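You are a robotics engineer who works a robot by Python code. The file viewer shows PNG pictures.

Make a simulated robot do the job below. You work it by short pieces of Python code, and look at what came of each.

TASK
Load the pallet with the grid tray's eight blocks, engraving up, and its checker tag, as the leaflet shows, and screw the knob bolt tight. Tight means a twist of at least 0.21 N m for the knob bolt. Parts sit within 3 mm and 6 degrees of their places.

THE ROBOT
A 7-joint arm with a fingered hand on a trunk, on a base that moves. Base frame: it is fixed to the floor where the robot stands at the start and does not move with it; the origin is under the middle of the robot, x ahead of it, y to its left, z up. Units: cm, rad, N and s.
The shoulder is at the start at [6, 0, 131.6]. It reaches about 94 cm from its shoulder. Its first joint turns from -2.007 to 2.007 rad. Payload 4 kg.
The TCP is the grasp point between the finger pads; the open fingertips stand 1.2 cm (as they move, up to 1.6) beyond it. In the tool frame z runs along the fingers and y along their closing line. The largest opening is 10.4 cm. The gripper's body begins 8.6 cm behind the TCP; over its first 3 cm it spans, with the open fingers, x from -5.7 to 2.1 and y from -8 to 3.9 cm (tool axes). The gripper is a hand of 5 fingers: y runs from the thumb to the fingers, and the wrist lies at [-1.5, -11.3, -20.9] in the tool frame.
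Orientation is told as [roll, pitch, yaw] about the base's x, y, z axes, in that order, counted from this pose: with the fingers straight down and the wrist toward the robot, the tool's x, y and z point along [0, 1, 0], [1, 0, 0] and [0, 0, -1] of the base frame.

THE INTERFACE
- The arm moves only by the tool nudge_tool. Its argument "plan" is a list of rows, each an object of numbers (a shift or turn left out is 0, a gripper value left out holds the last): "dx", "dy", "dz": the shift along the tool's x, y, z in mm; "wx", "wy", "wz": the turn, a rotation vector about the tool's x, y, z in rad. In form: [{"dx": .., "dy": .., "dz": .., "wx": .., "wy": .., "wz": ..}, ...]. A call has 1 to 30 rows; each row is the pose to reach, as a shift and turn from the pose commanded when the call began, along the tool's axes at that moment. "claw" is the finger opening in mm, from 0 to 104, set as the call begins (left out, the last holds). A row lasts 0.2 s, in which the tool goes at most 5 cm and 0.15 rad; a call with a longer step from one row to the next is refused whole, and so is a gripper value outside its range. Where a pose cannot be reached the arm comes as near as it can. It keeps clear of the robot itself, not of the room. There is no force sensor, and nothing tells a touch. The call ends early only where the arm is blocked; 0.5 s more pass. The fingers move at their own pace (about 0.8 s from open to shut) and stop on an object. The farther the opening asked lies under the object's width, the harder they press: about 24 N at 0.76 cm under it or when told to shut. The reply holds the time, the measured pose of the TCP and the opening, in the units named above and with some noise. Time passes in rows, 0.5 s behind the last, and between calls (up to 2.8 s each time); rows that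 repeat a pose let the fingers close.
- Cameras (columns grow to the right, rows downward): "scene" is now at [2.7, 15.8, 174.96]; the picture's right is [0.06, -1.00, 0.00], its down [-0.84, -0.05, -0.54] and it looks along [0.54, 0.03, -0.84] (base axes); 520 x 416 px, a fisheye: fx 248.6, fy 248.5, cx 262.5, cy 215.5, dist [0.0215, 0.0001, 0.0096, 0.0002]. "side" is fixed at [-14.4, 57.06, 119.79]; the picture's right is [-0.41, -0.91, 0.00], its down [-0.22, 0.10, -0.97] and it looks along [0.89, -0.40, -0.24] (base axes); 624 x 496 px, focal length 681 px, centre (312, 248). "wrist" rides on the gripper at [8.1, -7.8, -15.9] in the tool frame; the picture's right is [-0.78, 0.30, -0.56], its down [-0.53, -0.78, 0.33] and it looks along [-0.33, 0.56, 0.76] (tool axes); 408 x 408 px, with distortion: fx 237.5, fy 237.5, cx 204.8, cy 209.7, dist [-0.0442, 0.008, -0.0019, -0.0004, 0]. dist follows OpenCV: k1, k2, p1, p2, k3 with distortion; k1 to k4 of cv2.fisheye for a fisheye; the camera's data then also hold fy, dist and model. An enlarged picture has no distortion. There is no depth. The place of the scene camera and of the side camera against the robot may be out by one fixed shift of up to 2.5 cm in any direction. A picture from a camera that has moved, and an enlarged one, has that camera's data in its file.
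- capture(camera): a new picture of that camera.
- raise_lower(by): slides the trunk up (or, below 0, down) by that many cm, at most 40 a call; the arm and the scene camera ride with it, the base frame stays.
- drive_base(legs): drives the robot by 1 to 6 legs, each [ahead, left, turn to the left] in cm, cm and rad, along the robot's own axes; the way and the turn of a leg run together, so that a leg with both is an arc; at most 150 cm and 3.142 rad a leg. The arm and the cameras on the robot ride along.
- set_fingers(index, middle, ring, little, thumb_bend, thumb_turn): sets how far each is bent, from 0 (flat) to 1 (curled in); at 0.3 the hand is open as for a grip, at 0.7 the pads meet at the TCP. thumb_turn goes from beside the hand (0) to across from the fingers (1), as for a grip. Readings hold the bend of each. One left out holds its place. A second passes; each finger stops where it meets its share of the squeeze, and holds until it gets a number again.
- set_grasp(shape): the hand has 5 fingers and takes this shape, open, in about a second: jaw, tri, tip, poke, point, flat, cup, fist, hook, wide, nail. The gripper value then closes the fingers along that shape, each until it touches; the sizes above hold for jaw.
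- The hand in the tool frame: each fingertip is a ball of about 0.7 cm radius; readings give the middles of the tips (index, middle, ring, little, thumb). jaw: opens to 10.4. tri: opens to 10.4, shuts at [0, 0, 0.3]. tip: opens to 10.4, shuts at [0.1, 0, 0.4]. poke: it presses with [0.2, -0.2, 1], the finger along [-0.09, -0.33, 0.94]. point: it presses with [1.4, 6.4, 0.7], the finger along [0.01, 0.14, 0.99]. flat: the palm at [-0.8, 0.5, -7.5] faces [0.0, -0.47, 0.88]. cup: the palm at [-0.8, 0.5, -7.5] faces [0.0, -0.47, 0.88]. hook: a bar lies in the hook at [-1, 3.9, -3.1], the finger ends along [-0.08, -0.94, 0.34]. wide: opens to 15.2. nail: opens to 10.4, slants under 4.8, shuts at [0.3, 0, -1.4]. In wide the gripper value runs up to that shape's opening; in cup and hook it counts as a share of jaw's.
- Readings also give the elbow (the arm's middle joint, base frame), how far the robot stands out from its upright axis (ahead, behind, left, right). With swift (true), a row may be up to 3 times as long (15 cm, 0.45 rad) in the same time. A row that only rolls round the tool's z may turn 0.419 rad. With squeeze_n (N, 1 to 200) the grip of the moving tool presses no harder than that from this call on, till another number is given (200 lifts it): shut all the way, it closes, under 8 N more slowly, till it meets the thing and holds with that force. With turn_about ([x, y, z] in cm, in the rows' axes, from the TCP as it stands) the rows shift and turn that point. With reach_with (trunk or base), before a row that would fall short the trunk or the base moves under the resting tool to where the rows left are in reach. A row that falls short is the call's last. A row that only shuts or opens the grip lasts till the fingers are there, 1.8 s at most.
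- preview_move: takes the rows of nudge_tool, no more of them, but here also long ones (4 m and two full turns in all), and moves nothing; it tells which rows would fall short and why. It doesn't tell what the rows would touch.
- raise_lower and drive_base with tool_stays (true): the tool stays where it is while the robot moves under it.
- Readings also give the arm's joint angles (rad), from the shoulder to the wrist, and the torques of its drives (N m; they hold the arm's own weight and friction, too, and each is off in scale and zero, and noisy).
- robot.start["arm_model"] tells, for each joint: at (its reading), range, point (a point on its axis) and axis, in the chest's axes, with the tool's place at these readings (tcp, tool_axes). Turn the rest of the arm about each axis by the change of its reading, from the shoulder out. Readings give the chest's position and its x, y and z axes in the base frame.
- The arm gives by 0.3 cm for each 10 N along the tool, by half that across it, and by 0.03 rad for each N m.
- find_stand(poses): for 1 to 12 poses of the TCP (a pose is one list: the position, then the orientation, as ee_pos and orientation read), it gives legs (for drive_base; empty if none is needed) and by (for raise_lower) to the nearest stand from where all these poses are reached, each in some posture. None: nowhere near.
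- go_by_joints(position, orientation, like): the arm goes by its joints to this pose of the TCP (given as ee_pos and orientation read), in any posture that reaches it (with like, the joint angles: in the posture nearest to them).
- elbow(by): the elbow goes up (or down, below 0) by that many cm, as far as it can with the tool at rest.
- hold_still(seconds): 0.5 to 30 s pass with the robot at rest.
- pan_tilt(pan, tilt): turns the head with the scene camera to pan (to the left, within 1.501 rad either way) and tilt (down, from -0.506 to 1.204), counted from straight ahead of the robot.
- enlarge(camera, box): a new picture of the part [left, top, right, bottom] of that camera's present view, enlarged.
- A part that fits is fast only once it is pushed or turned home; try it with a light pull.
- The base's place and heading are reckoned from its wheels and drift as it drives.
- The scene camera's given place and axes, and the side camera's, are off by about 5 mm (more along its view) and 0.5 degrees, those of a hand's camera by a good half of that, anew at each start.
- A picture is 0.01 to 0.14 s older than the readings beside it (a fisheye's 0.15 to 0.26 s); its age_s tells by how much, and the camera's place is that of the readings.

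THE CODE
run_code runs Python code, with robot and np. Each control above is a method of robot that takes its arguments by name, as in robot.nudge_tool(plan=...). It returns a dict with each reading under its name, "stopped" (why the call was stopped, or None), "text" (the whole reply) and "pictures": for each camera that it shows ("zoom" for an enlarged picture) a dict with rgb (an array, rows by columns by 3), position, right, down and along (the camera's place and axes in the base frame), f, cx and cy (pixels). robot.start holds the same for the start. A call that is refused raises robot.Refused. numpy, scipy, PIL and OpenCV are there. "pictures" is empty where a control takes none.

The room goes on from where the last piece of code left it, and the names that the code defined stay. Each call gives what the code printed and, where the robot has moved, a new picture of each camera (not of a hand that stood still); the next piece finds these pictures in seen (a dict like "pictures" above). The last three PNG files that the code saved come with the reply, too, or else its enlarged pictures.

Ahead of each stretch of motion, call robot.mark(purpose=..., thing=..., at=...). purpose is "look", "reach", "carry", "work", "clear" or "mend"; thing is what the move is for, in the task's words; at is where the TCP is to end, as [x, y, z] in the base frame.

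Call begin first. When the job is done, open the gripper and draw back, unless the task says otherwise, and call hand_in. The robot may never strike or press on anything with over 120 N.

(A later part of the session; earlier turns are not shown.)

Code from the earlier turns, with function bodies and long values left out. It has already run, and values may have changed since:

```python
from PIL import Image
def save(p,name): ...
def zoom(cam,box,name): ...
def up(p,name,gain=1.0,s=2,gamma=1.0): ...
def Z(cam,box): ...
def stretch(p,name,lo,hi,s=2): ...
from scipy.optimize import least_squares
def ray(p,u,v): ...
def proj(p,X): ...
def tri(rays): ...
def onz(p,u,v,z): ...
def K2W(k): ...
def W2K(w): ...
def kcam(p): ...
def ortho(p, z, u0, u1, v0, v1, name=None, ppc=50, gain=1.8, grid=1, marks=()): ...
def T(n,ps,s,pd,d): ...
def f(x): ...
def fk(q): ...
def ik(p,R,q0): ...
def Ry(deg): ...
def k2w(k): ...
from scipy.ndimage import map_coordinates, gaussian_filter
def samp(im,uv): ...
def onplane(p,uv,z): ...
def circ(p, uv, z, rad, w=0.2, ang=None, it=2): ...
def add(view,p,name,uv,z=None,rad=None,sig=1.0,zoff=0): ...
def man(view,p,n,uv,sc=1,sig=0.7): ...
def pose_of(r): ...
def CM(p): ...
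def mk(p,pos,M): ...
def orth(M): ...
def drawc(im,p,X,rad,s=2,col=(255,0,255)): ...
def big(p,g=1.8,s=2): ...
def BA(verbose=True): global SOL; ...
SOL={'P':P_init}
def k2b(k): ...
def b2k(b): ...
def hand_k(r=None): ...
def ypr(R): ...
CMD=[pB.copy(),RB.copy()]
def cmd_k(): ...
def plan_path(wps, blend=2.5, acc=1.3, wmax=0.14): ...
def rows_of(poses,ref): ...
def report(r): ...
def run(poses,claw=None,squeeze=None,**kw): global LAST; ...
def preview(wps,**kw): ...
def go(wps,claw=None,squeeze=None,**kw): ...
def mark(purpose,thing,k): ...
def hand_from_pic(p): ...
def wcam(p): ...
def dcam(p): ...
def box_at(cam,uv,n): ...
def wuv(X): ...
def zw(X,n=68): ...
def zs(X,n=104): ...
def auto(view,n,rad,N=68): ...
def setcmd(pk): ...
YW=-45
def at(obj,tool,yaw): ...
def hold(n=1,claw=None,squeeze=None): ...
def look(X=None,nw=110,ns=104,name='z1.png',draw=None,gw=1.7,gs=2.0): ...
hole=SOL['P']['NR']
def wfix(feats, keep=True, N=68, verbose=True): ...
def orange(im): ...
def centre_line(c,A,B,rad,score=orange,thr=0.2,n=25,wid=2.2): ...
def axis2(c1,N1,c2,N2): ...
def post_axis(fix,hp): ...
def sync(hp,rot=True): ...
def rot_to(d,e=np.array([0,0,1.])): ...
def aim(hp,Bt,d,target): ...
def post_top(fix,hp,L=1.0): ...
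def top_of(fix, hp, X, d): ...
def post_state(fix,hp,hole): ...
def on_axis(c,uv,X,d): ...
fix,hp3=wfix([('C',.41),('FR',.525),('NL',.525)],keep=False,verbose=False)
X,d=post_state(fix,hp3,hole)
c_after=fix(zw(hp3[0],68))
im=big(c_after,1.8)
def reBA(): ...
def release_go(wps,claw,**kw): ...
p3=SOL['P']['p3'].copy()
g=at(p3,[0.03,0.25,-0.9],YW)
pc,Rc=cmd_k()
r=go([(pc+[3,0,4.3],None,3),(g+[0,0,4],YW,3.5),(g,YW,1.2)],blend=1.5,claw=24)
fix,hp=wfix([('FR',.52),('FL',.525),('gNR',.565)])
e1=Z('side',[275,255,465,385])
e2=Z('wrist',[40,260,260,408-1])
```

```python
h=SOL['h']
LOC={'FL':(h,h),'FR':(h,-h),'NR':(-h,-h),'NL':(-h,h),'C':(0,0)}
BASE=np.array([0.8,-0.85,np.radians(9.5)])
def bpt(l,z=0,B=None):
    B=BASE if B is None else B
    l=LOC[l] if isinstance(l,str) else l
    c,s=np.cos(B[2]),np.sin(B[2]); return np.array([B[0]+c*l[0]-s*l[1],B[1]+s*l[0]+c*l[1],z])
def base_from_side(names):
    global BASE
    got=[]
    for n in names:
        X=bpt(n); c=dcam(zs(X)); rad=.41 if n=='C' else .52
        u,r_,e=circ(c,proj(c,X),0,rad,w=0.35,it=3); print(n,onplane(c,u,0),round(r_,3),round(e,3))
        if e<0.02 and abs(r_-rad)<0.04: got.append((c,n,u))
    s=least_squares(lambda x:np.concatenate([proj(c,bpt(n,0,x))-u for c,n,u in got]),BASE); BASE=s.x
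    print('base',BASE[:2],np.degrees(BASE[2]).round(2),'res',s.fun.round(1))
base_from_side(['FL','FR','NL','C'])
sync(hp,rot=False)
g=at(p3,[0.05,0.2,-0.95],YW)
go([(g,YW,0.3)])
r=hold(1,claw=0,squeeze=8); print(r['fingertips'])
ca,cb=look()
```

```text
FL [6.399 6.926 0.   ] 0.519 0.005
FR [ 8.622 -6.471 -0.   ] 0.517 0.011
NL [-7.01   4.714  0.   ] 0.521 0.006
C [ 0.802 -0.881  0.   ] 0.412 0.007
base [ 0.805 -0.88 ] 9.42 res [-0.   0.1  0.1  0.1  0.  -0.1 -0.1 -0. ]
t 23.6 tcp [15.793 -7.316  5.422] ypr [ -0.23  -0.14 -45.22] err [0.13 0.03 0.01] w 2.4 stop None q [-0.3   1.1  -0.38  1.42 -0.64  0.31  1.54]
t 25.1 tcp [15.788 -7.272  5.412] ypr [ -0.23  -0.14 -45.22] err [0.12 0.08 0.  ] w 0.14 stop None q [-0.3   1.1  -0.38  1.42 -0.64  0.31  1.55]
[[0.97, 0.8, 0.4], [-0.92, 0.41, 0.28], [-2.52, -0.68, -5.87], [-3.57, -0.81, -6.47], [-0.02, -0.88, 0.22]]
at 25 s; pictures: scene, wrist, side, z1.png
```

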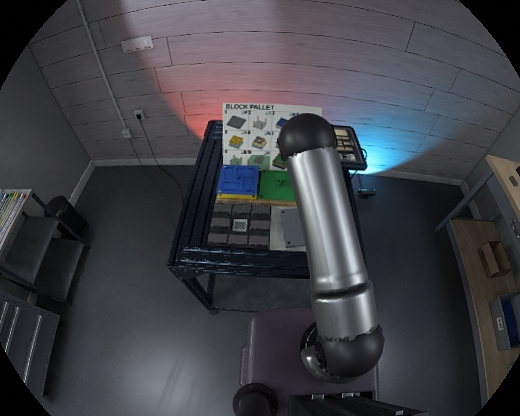

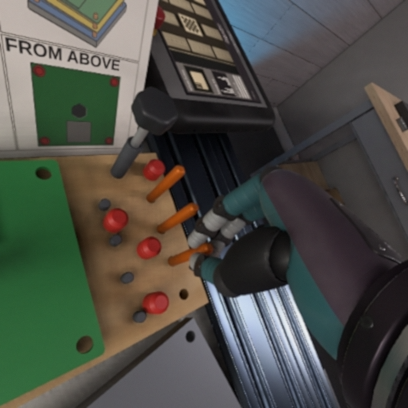

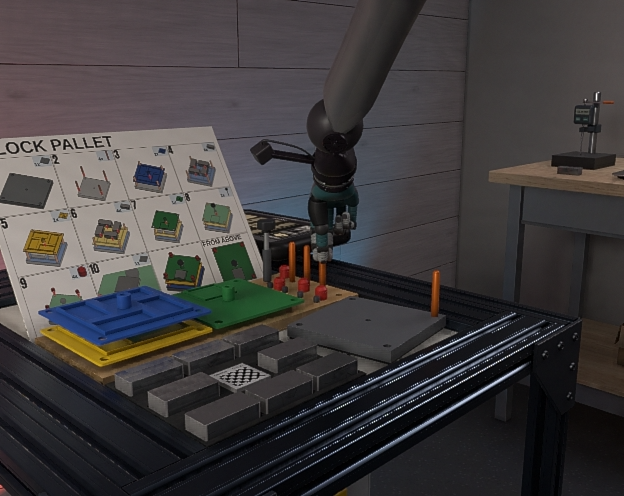

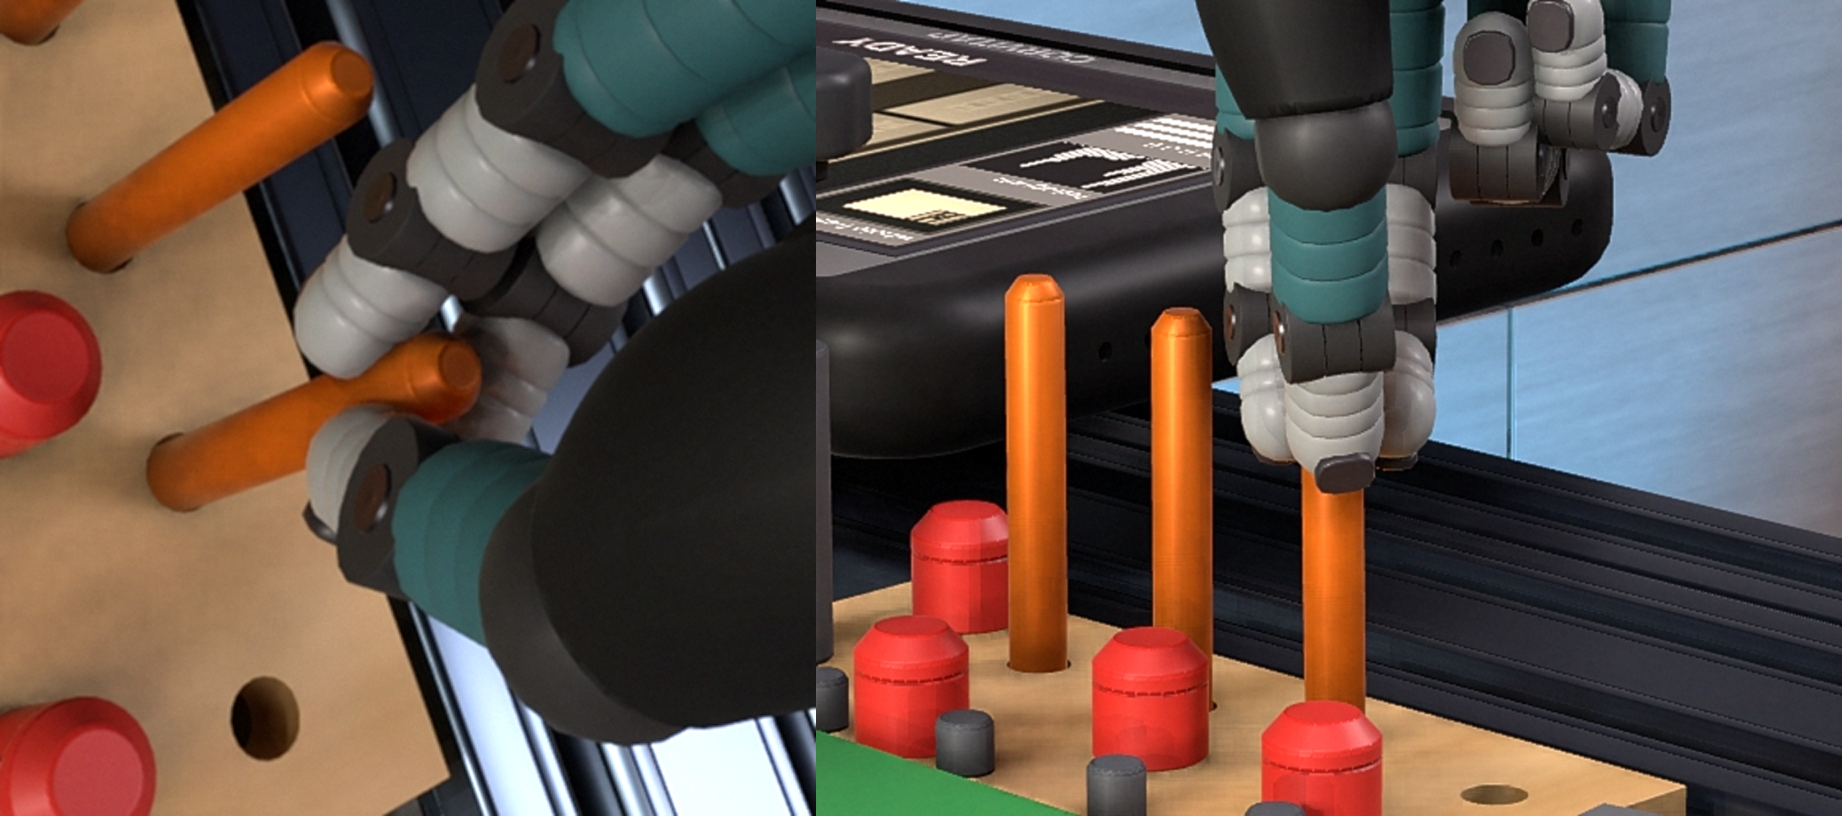

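```python
def bfe(names): return [(bpt(n),.412 if n=='C' else .522) for n in names]
def carry_post(hn_,name,feat):
    hole=bpt(hn_); g0=cmd_k()[0]; t=at(hole+[0,0,8.1+0.8],[0.05,0.2,-0.95],YW)
    mark('carry',name,t-[0,0,2.2])
    r=go([(g0+[0,0,4.6],YW,1.2),(t+[0,0,1.6],YW,3.2),(t,YW,1.2)],blend=1.2); print(r['fingertips'])
    fix,hp=wfix(bfe(feat),verbose=False)
    Bt,d=post_axis(fix,hp); print('off',Bt-hole)
    return hole,fix,hp,Bt,d
hole,fix,hp,Bt,d=carry_post('NL','second post',['C','FL','FR','NL'])
ca,cb=look(hole+[0,0,3],nw=100,ns=104)
```

```text
t 28.7 tcp [-7.105  5.057  7.976] ypr [ -0.23  -0.14 -45.22] err [0.08 0.24 0.03] w 0.0 stop None q [-1.12  0.93 -0.73  2.14 -0.58  0.14  2.  ]
[[0.95, 0.74, 0.47], [-0.86, 0.01, 0.2], [-2.48, -0.47, -6.46], [-3.63, -0.46, -7.13], [0.01, -0.75, 0.26]]
hand [-7.171  5.081  8.065] [ -0.15  -0.16 -45.29] vs cmd [0.01 0.27 0.12] dx [-0.053  0.061 -0.031 -0.001 -0.001 -0.002] res 0.3
n 25 25 dia 0.979 0.998 bottom [-7.326  4.625  0.875] tilt deg [4.36 2.91] in tool [-0.411  0.195  7.193] [ 0.087  0.02  -0.996]
off [-0.32  -0.083  0.875]
at 29 s; pictures: scene, wrist, side, z1.png
```

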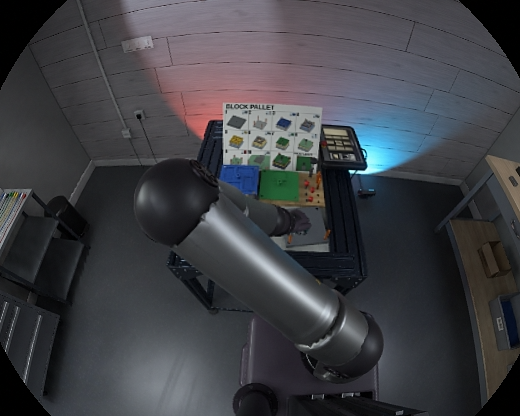

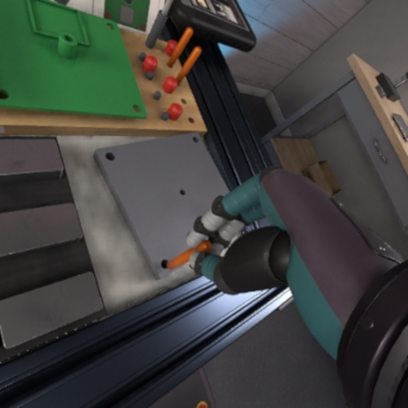

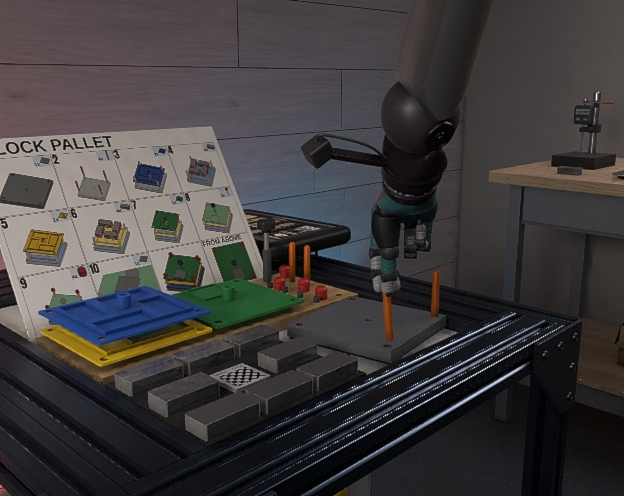

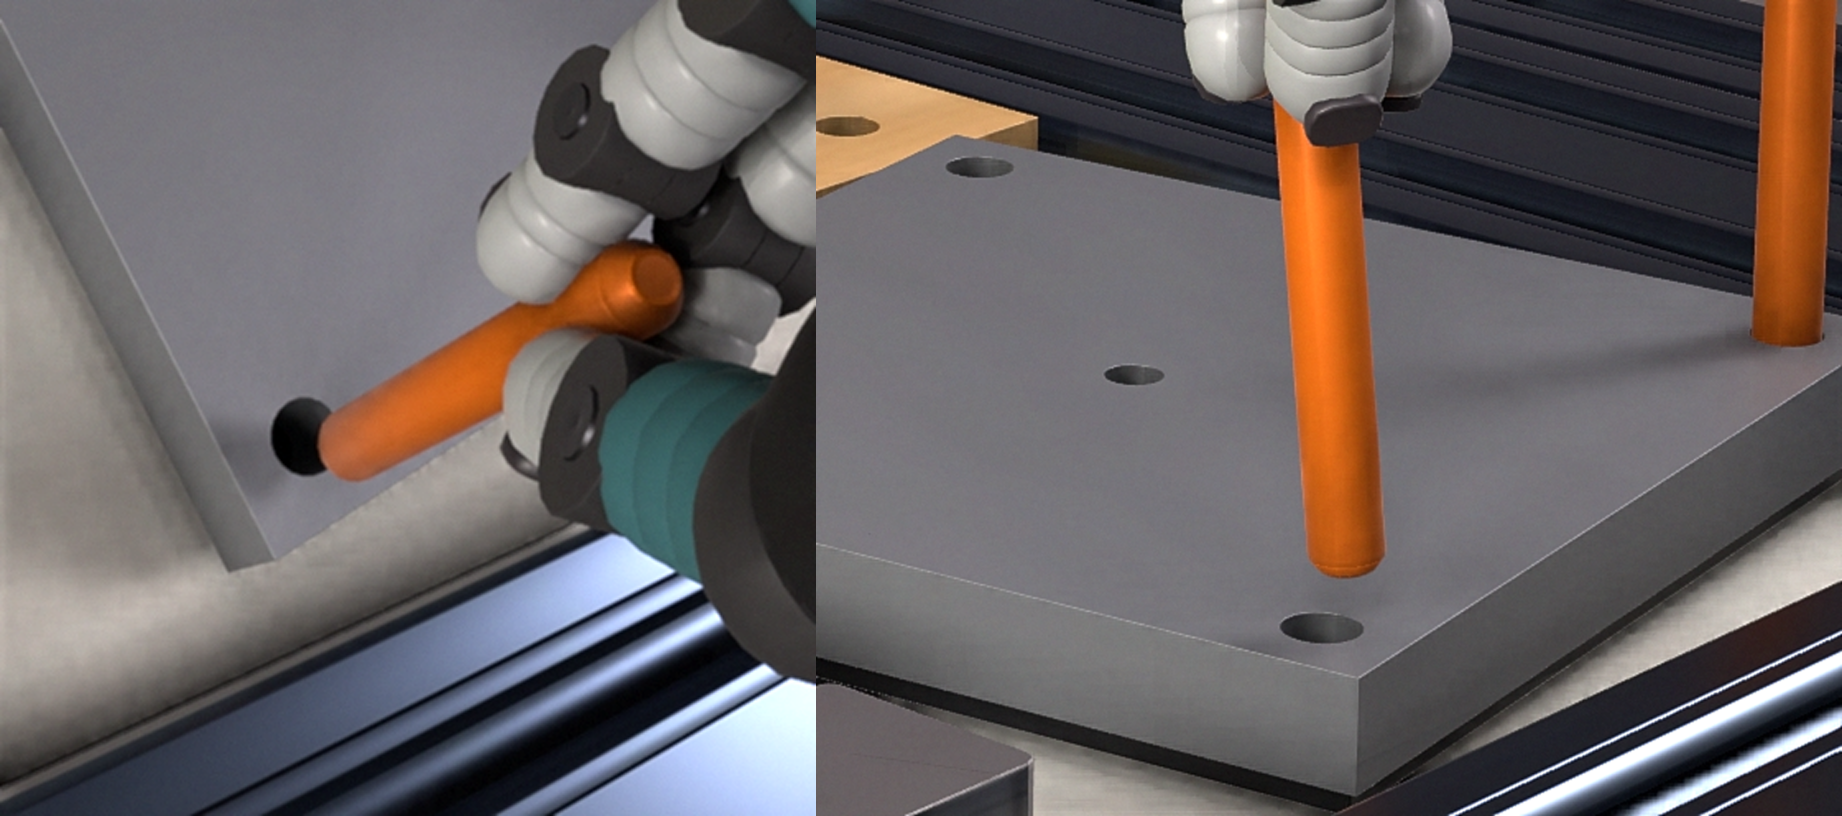

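```python
def insert_post(hole,hp,Bt,d,feat):
    sync(hp)
    p,R=aim(hp,Bt,d,hole+[0,0,0.3])
    go([(p,R,0.6)])
    fix,hp=wfix(bfe(feat),verbose=False)
    Bt,d=post_axis(fix,hp); dl=hole-Bt; print('off',-dl)
    assert np.linalg.norm(dl[:2])<0.3 and np.linalg.norm(d[:2])<0.03
    pc,Rc=cmd_k()
    r=go([(pc+[dl[0],dl[1],-0.1],None,0.3),(pc+[dl[0],dl[1],dl[2]-1.5],None,0.45)],blend=0); print(r['fingertips'],r['bend'])
    fix,hp=wfix(bfe(feat),verbose=False,keep=False)
    X,d=post_state(fix,hp,hole)
    return fix,hp
fix,hp=insert_post(hole,hp,Bt,d,['C','FL','FR'])
ca,cb=look(hole+[0,0,3.5],nw=100,ns=104)
```

```text
t 29.6 tcp [-7.232  4.72   7.546] ypr [  5.1   -0.94 -45.39] err [ 0.17 -0.08  0.05] w 0.0 stop None q [-1.2   1.02 -0.82  2.2  -0.53 -0.04  2.08]
hand [-7.317  4.816  7.537] [  5.08  -1.02 -45.34] vs cmd [0.08 0.02 0.04] dx [-0.11   0.008 -0.039  0.     0.    -0.002] res 0.3
n 25 25 dia 0.98 0.995 bottom [-6.951  4.728  0.348] tilt deg [0.23 0.05] in tool [-0.439  0.192  7.183] [ 0.092  0.02  -0.996]
off [0.056 0.02  0.348]
t 30.9 tcp [-7.218  4.758  5.766] ypr [  5.1   -0.94 -45.39] err [ 0.24 -0.02  0.12] w 0.0 stop None q [-1.2   1.09 -0.81  2.18 -0.49 -0.07  2.09]
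[[0.95, 0.74, 0.47], [-0.86, 0.01, 0.2], [-2.48, -0.47, -6.46], [-3.63, -0.46, -7.13], [0.01, -0.75, 0.26]] [0.68, 0.72, 1.0, 1.0, 0.7, 1.0]
hand [-7.327  4.701  5.746] [  5.06  -1.09 -45.38] vs cmd [ 0.13 -0.08  0.1 ] dx [-0.023 -0.032  0.003 -0.    -0.    -0.002] res 0.4
foot [ 0.02  -0.011  0.   ] tilt [ 0.69 -0.89]
at 31 s; pictures: scene, wrist, side, z1.png
```

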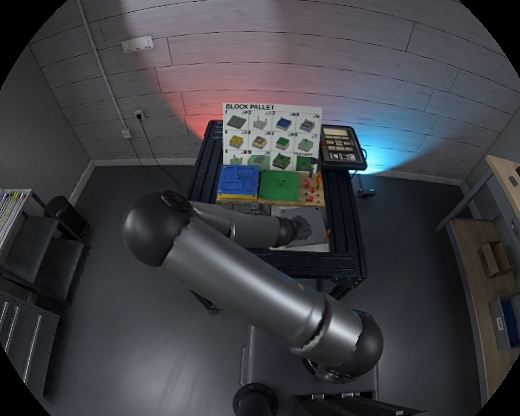

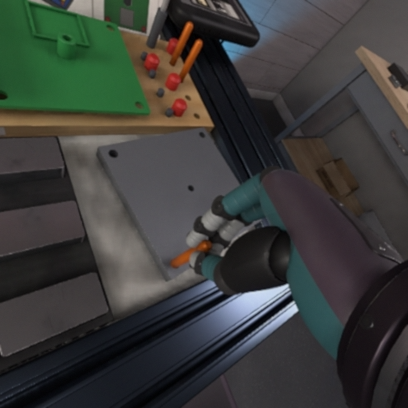

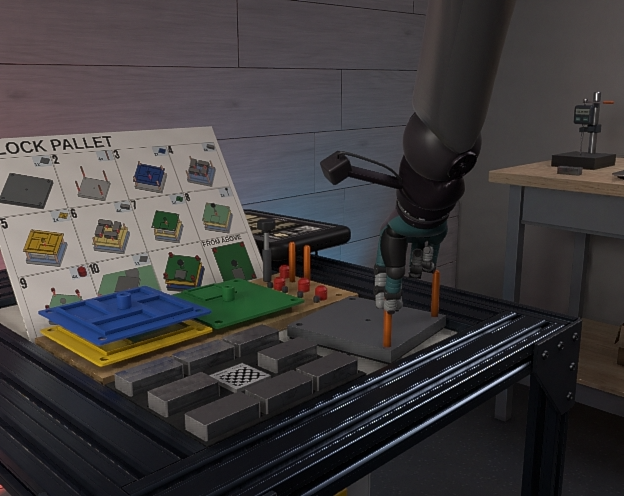

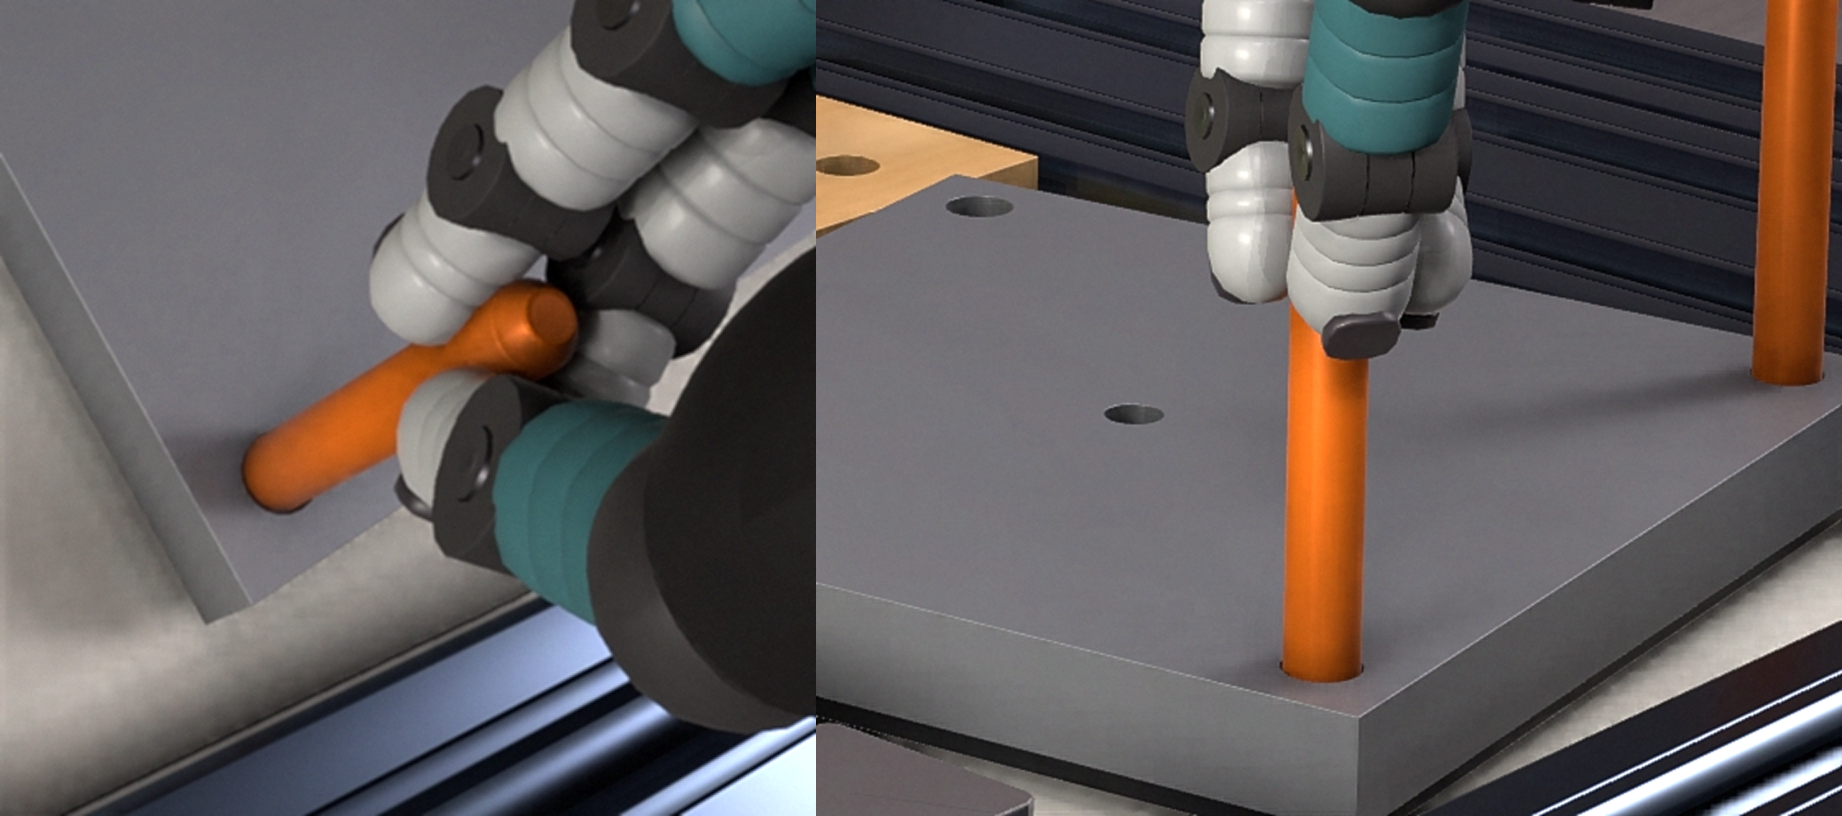

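```python
pc,Rc=cmd_k()
mark('clear','second post',pc+[0,0,3.5])
r=robot.set_fingers(index=0.6,thumb_bend=0.62); print(r['fingertips'])
r=release_go([(pc+[0,0,3.4],None,1.5)],26)
base_from_side(['FL','FR','C'])
nr=bpt('NR'); a0=at(nr+[0,0,4.2],[0.03,0.5,0],YW); a1=at(np.array([-h,-h,4.2]),[0.03,1.42,0],YW)
mark('mend','pallet base',a1)
r=go([(a0+[0,0,5.2],YW,3),(a0,YW,1.3)],blend=1.0)
fix,hp=wfix(bfe(['C','FL','FR']),verbose=False,keep=False)
ca,cb=look()
```

```text
[[0.8, 1.92, 0.55], [-0.86, 0.01, 0.2], [-2.48, -0.47, -6.46], [-3.59, -0.43, -7.11], [0.02, -1.76, 0.19]]
t 34.2 tcp [-7.43   4.73   9.056] ypr [  4.98  -1.06 -45.33] err [ 0.03 -0.05  0.01] w 2.37 stop None q [-1.2   0.96 -0.83  2.22 -0.53 -0.    2.04]
FL [6.398 6.925 0.   ] 0.519 0.007
FR [ 8.625 -6.472  0.   ] 0.52 0.011
C [ 0.804 -0.882  0.   ] 0.411 0.007
base [ 0.809 -0.886] 9.44 res [ 0.   0.1  0.   0.  -0.1 -0.1]
t 36.7 tcp [-4.857 -8.377  4.32 ] ypr [  0.17   0.26 -44.87] err [ 0.29 -0.01  0.12] w 2.37 stop None q [-0.83  1.21 -0.87  2.14 -0.64 -0.31  1.94]
hand [-4.947 -8.28   4.181] [  0.11   0.24 -44.83] vs cmd [ 0.2   0.09 -0.02] dx [-0.069  0.129  0.025  0.    -0.001 -0.   ] res 0.3
at 37 s; pictures: scene, wrist, side, z1.png
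```

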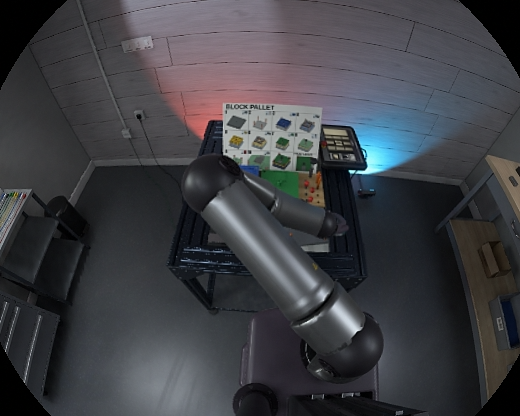

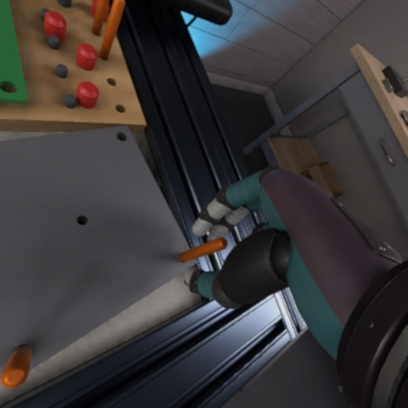

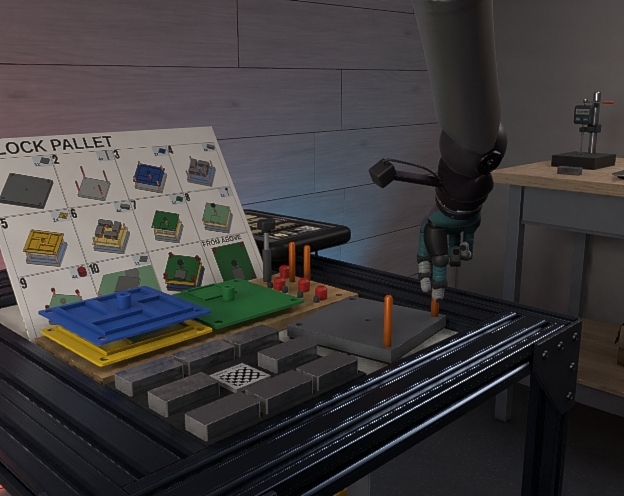

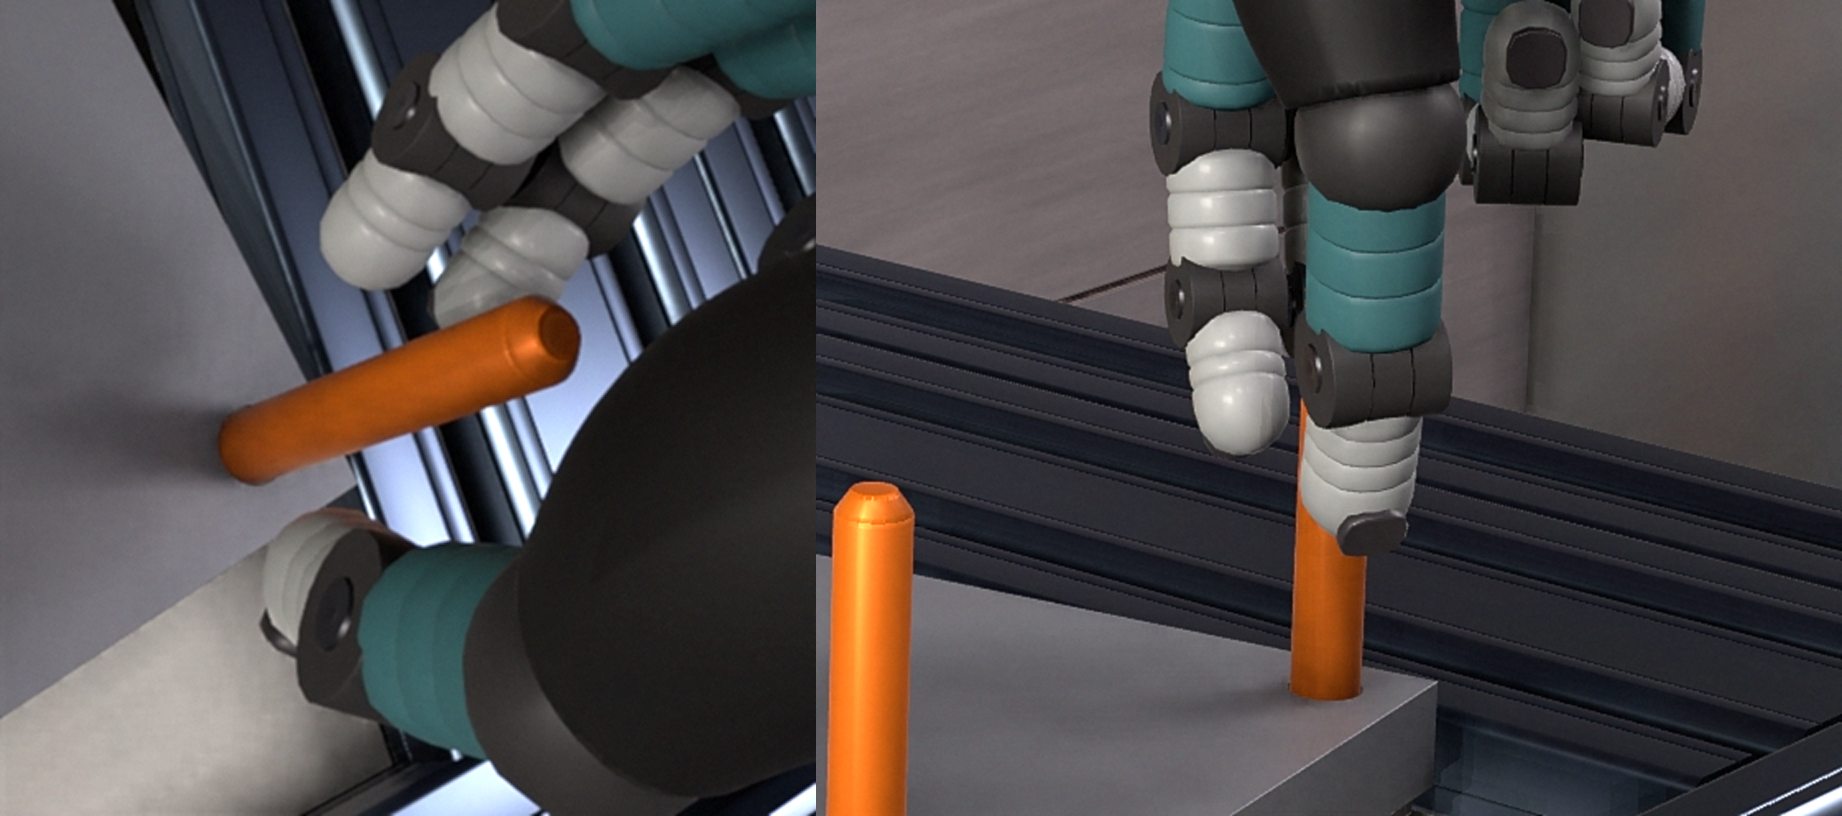

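```python
sync(hp,rot=False)
r=go([(a0-Ry(YW)@[0,0.6,0],YW,0.5),(a1,YW,0.5)],blend=0.3); print(r['fingertips'])
BASE=np.zeros(3)
e1=Z('side',[275,255,465,385])
ortho(dcam(e1),0,-13,13,-13,13,'z2.png',ppc=38,gain=2.2,marks=[bpt(n) for n in LOC])
ca,cb=look()
```

```text
t 38.9 tcp [-7.77  -6.126  4.412] ypr [ -0.     0.14 -44.99] err [ 0.05 -0.32  0.21] w 2.4 stop None q [-0.95  1.2  -0.87  2.22 -0.56 -0.31  1.94]
[[0.91, 2.0, 0.35], [-0.89, 1.94, 0.45], [-2.46, -0.7, -5.57], [-3.56, -0.75, -6.22], [-0.1, -2.08, 0.29]]
at 39 s; pictures: scene, wrist, side, z2.png, z1.png
```

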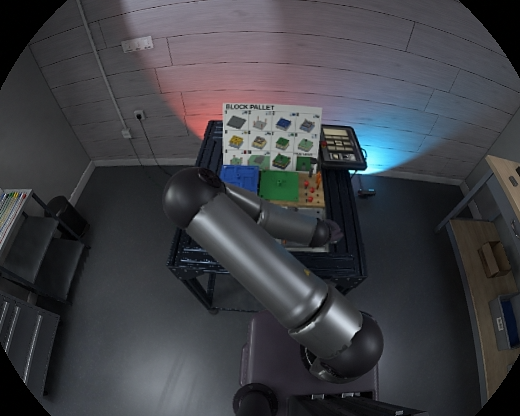

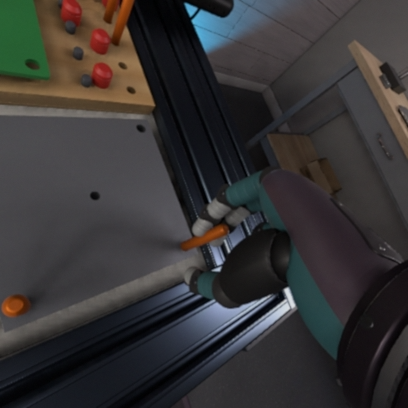

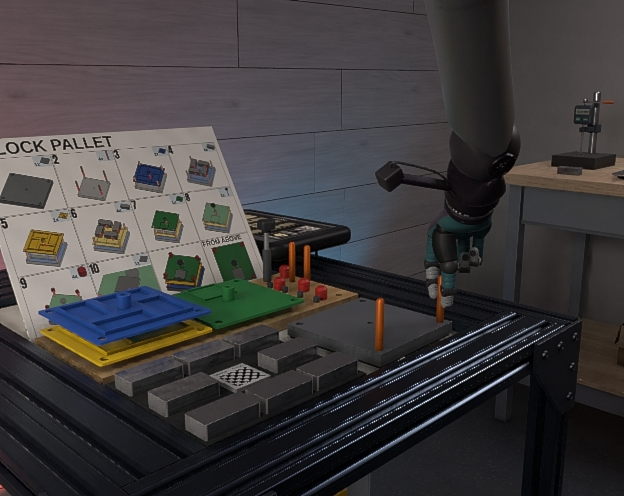

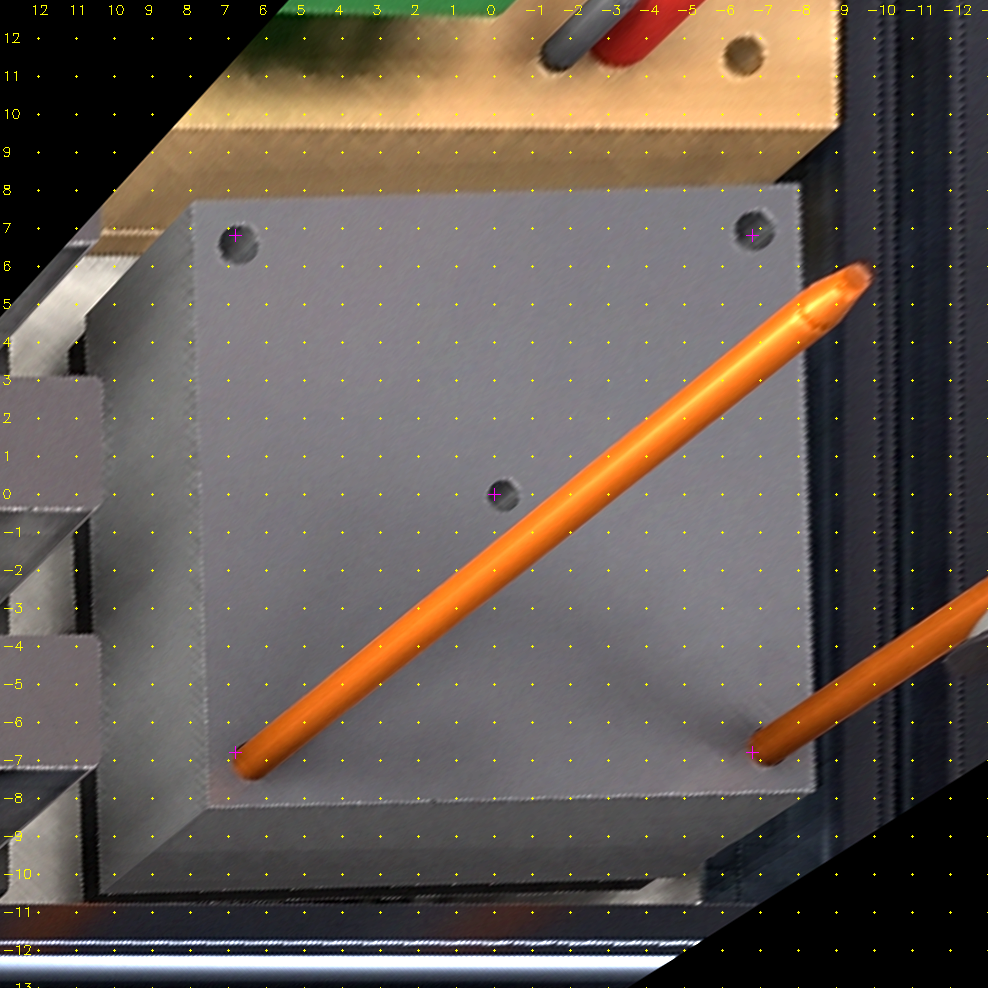

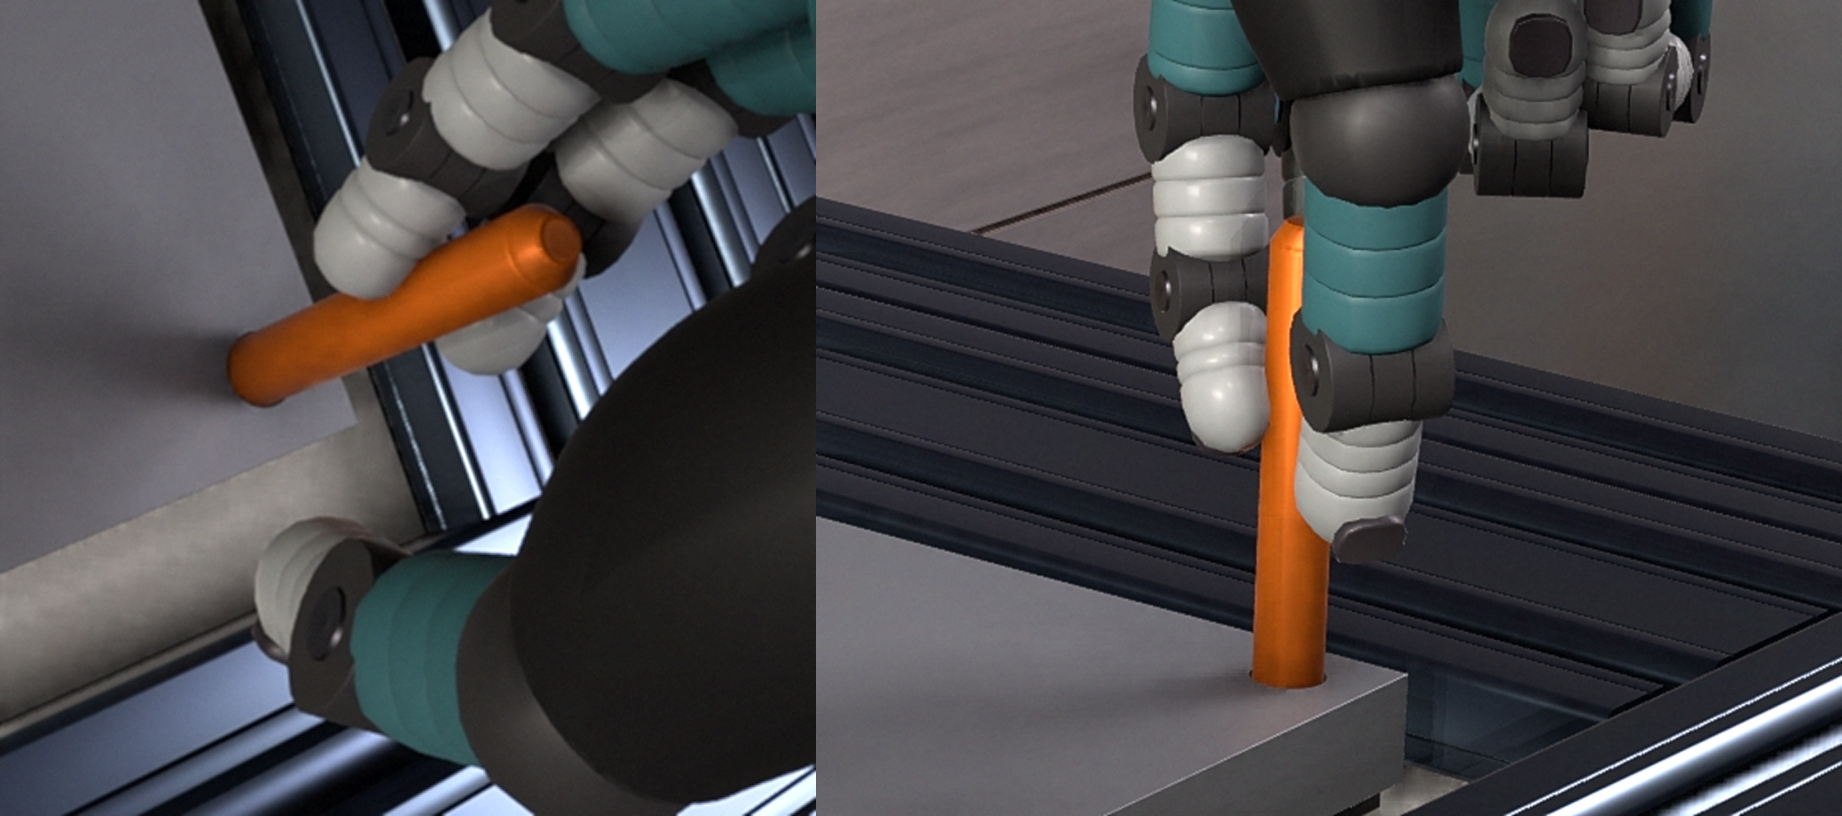

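```python
pc,Rc=cmd_k(); e=pc+[-0.1,0.3,0]
r=go([(e,YW,0.3)],blend=0)
p2=SOL['P']['p2'].copy(); g=at(p2,[0.05,0.2,-0.95],YW)
mark('reach','third post',g)
b=e+Ry(YW)@[0,1.6,0]
r=go([(b,YW,0.8),(b+[0,0,5.6],YW,1.6),(g+[0,0,4.2],YW,3.5),(g,YW,1.2)],blend=0.8,claw=24)
base_from_side(['FL','FR','C'])
def circ_near(p,uv,z,rad,w=0.3,it=3,span=95):
    im=gaussian_filter(p['rgb'].astype(float),(0.7,0.7,0)); c=onplane(p,uv,z)
    t=p['position']-c; a=np.arctan2(t[1],t[0])+np.radians(np.linspace(-span,span,60))
    for _ in range(it):
        rr=np.linspace(rad-w,rad+w,61)
        P=c+np.stack([np.outer(np.cos(a),rr),np.outer(np.sin(a),rr),np.zeros((len(a),len(rr)))],-1)
        v=samp(im,proj(p,P)); g_=np.linalg.norm(v[:,4:]-v[:,:-4],axis=-1); re=rr[g_.argmax(1)+2]
        E=c[:2]+np.stack([np.cos(a)*re,np.sin(a)*re],-1)
        s=least_squares(lambda x:np.linalg.norm(E-x[:2],axis=1)-x[2],[c[0],c[1],rad],loss='cauchy',f_scale=0.015)
        c=np.array([s.x[0],s.x[1],z]);rad=s.x[2];w*=0.7
    return proj(p,c),rad,np.median(abs(s.fun))
fix,hp=wfix(bfe(['FR'])+[('gNR',.565),('gFR',.565)],keep=False)
print('post in tool',hp[1].T@(p2-hp[0]))
ca,cb=look()
```

```text
t 39.8 tcp [-8.036 -5.951  4.182] ypr [ -0.12   0.14 -45.16] err [-0.12 -0.44 -0.02] w 2.42 stop None q [-0.96  1.2  -0.87  2.23 -0.56 -0.3   1.94]
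t 43.9 tcp [19.182 -7.396  5.261] ypr [  0.05   0.32 -44.99] err [ 0.08 -0.11 -0.17] w 2.14 stop None q [-0.18  1.14 -0.23  1.27 -0.74  0.42  1.54]
FL [6.586 6.706 0.   ] 0.521 0.007
FR [ 6.751 -6.877  0.   ] 0.518 0.01
C [-0.124 -0.163  0.   ] 0.411 0.006
base [-0.123 -0.166] 0.69 res [-0.  0.  0.  0.  0. -0.]
w11 [ 6.75  -6.875  0.   ] [ -6.5 -11.9] 0.526 0.005 True
w11 gNR [ -9.4 -21.2] 0.528 0.014 True
w11 gFR [-4.5 -2.4] 0.52 0.013 True
hand [18.984 -7.468  5.54 ] [  0.53   0.31 -44.84] vs cmd [-0.12 -0.18  0.11] dx [-0.195 -0.037  0.217  0.008 -0.007  0.   ] res 1.8
post in tool [ 0.269  0.152 -0.837]
at 44 s; pictures: scene, wrist, side, z1.png
```

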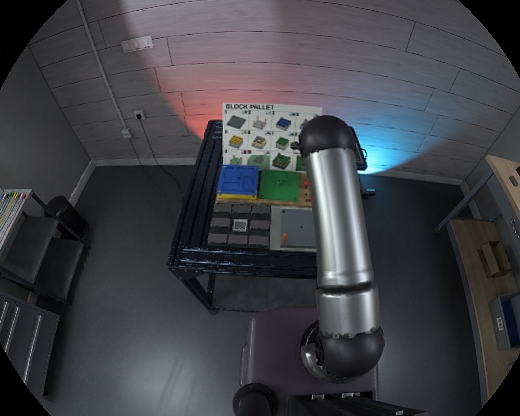

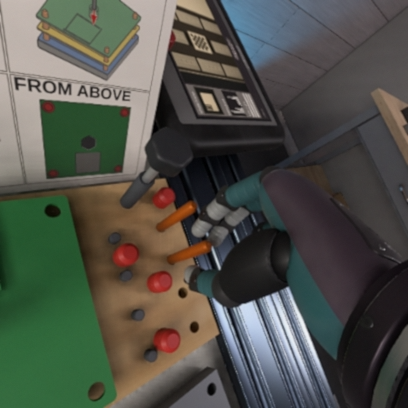

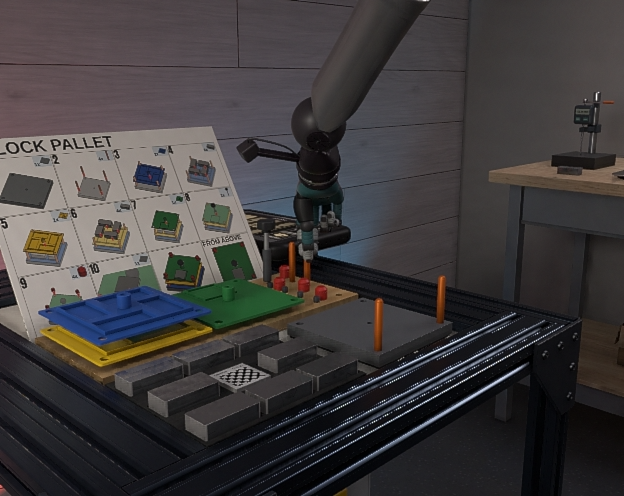

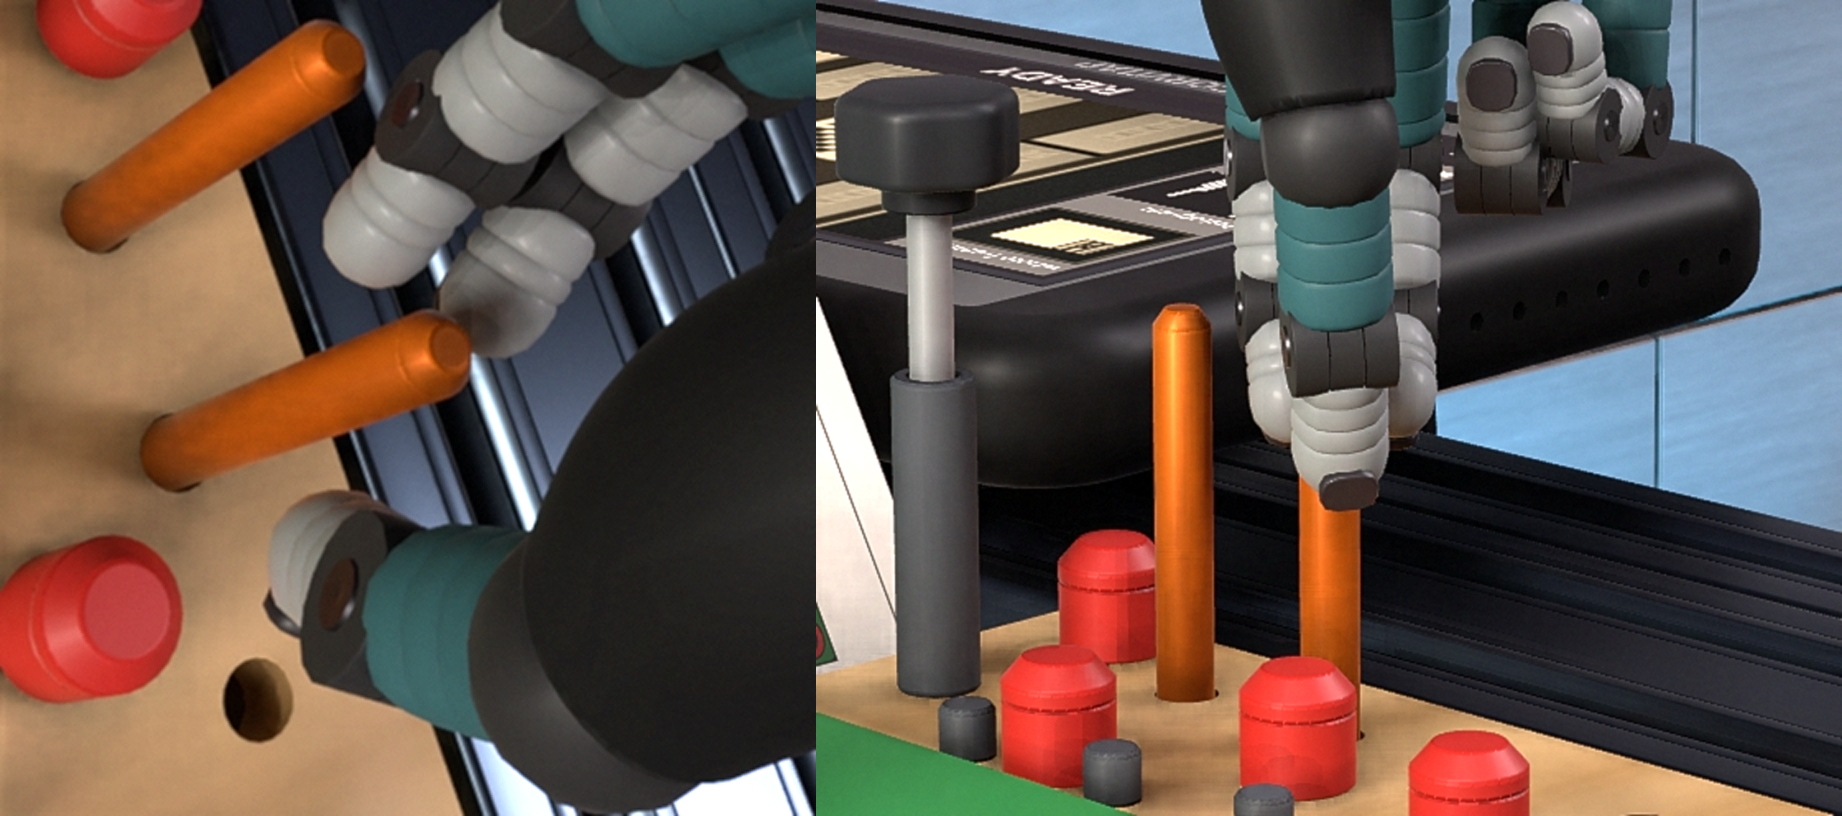

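```python
def shift_close(dtool,claw,squeeze):
    p=CMD[0]+CMD[1]@np.asarray(dtool,float)
    r=run([(p,CMD[1].copy()),(p,CMD[1].copy())],claw,squeeze); print(r['fingertips']); return r
r=shift_close([0.24,0,0],1.0,8)
if r['width']>0.5: r=hold(1); print(r['fingertips'])
ca,cb=look()
```

```text
t 44.8 tcp [19.302 -7.334  5.601] ypr [  0.17   0.2  -44.93] err [ 0.03 -0.22  0.17] w 0.01 stop None q [-0.18  1.14 -0.22  1.27 -0.74  0.43  1.54]
[[0.9, 0.45, 0.51], [-0.83, 0.95, 0.54], [-2.46, -0.7, -5.57], [-3.56, -0.75, -6.22], [0.02, -0.95, 0.41]]
at 45 s; pictures: scene, wrist, side, z1.png
```

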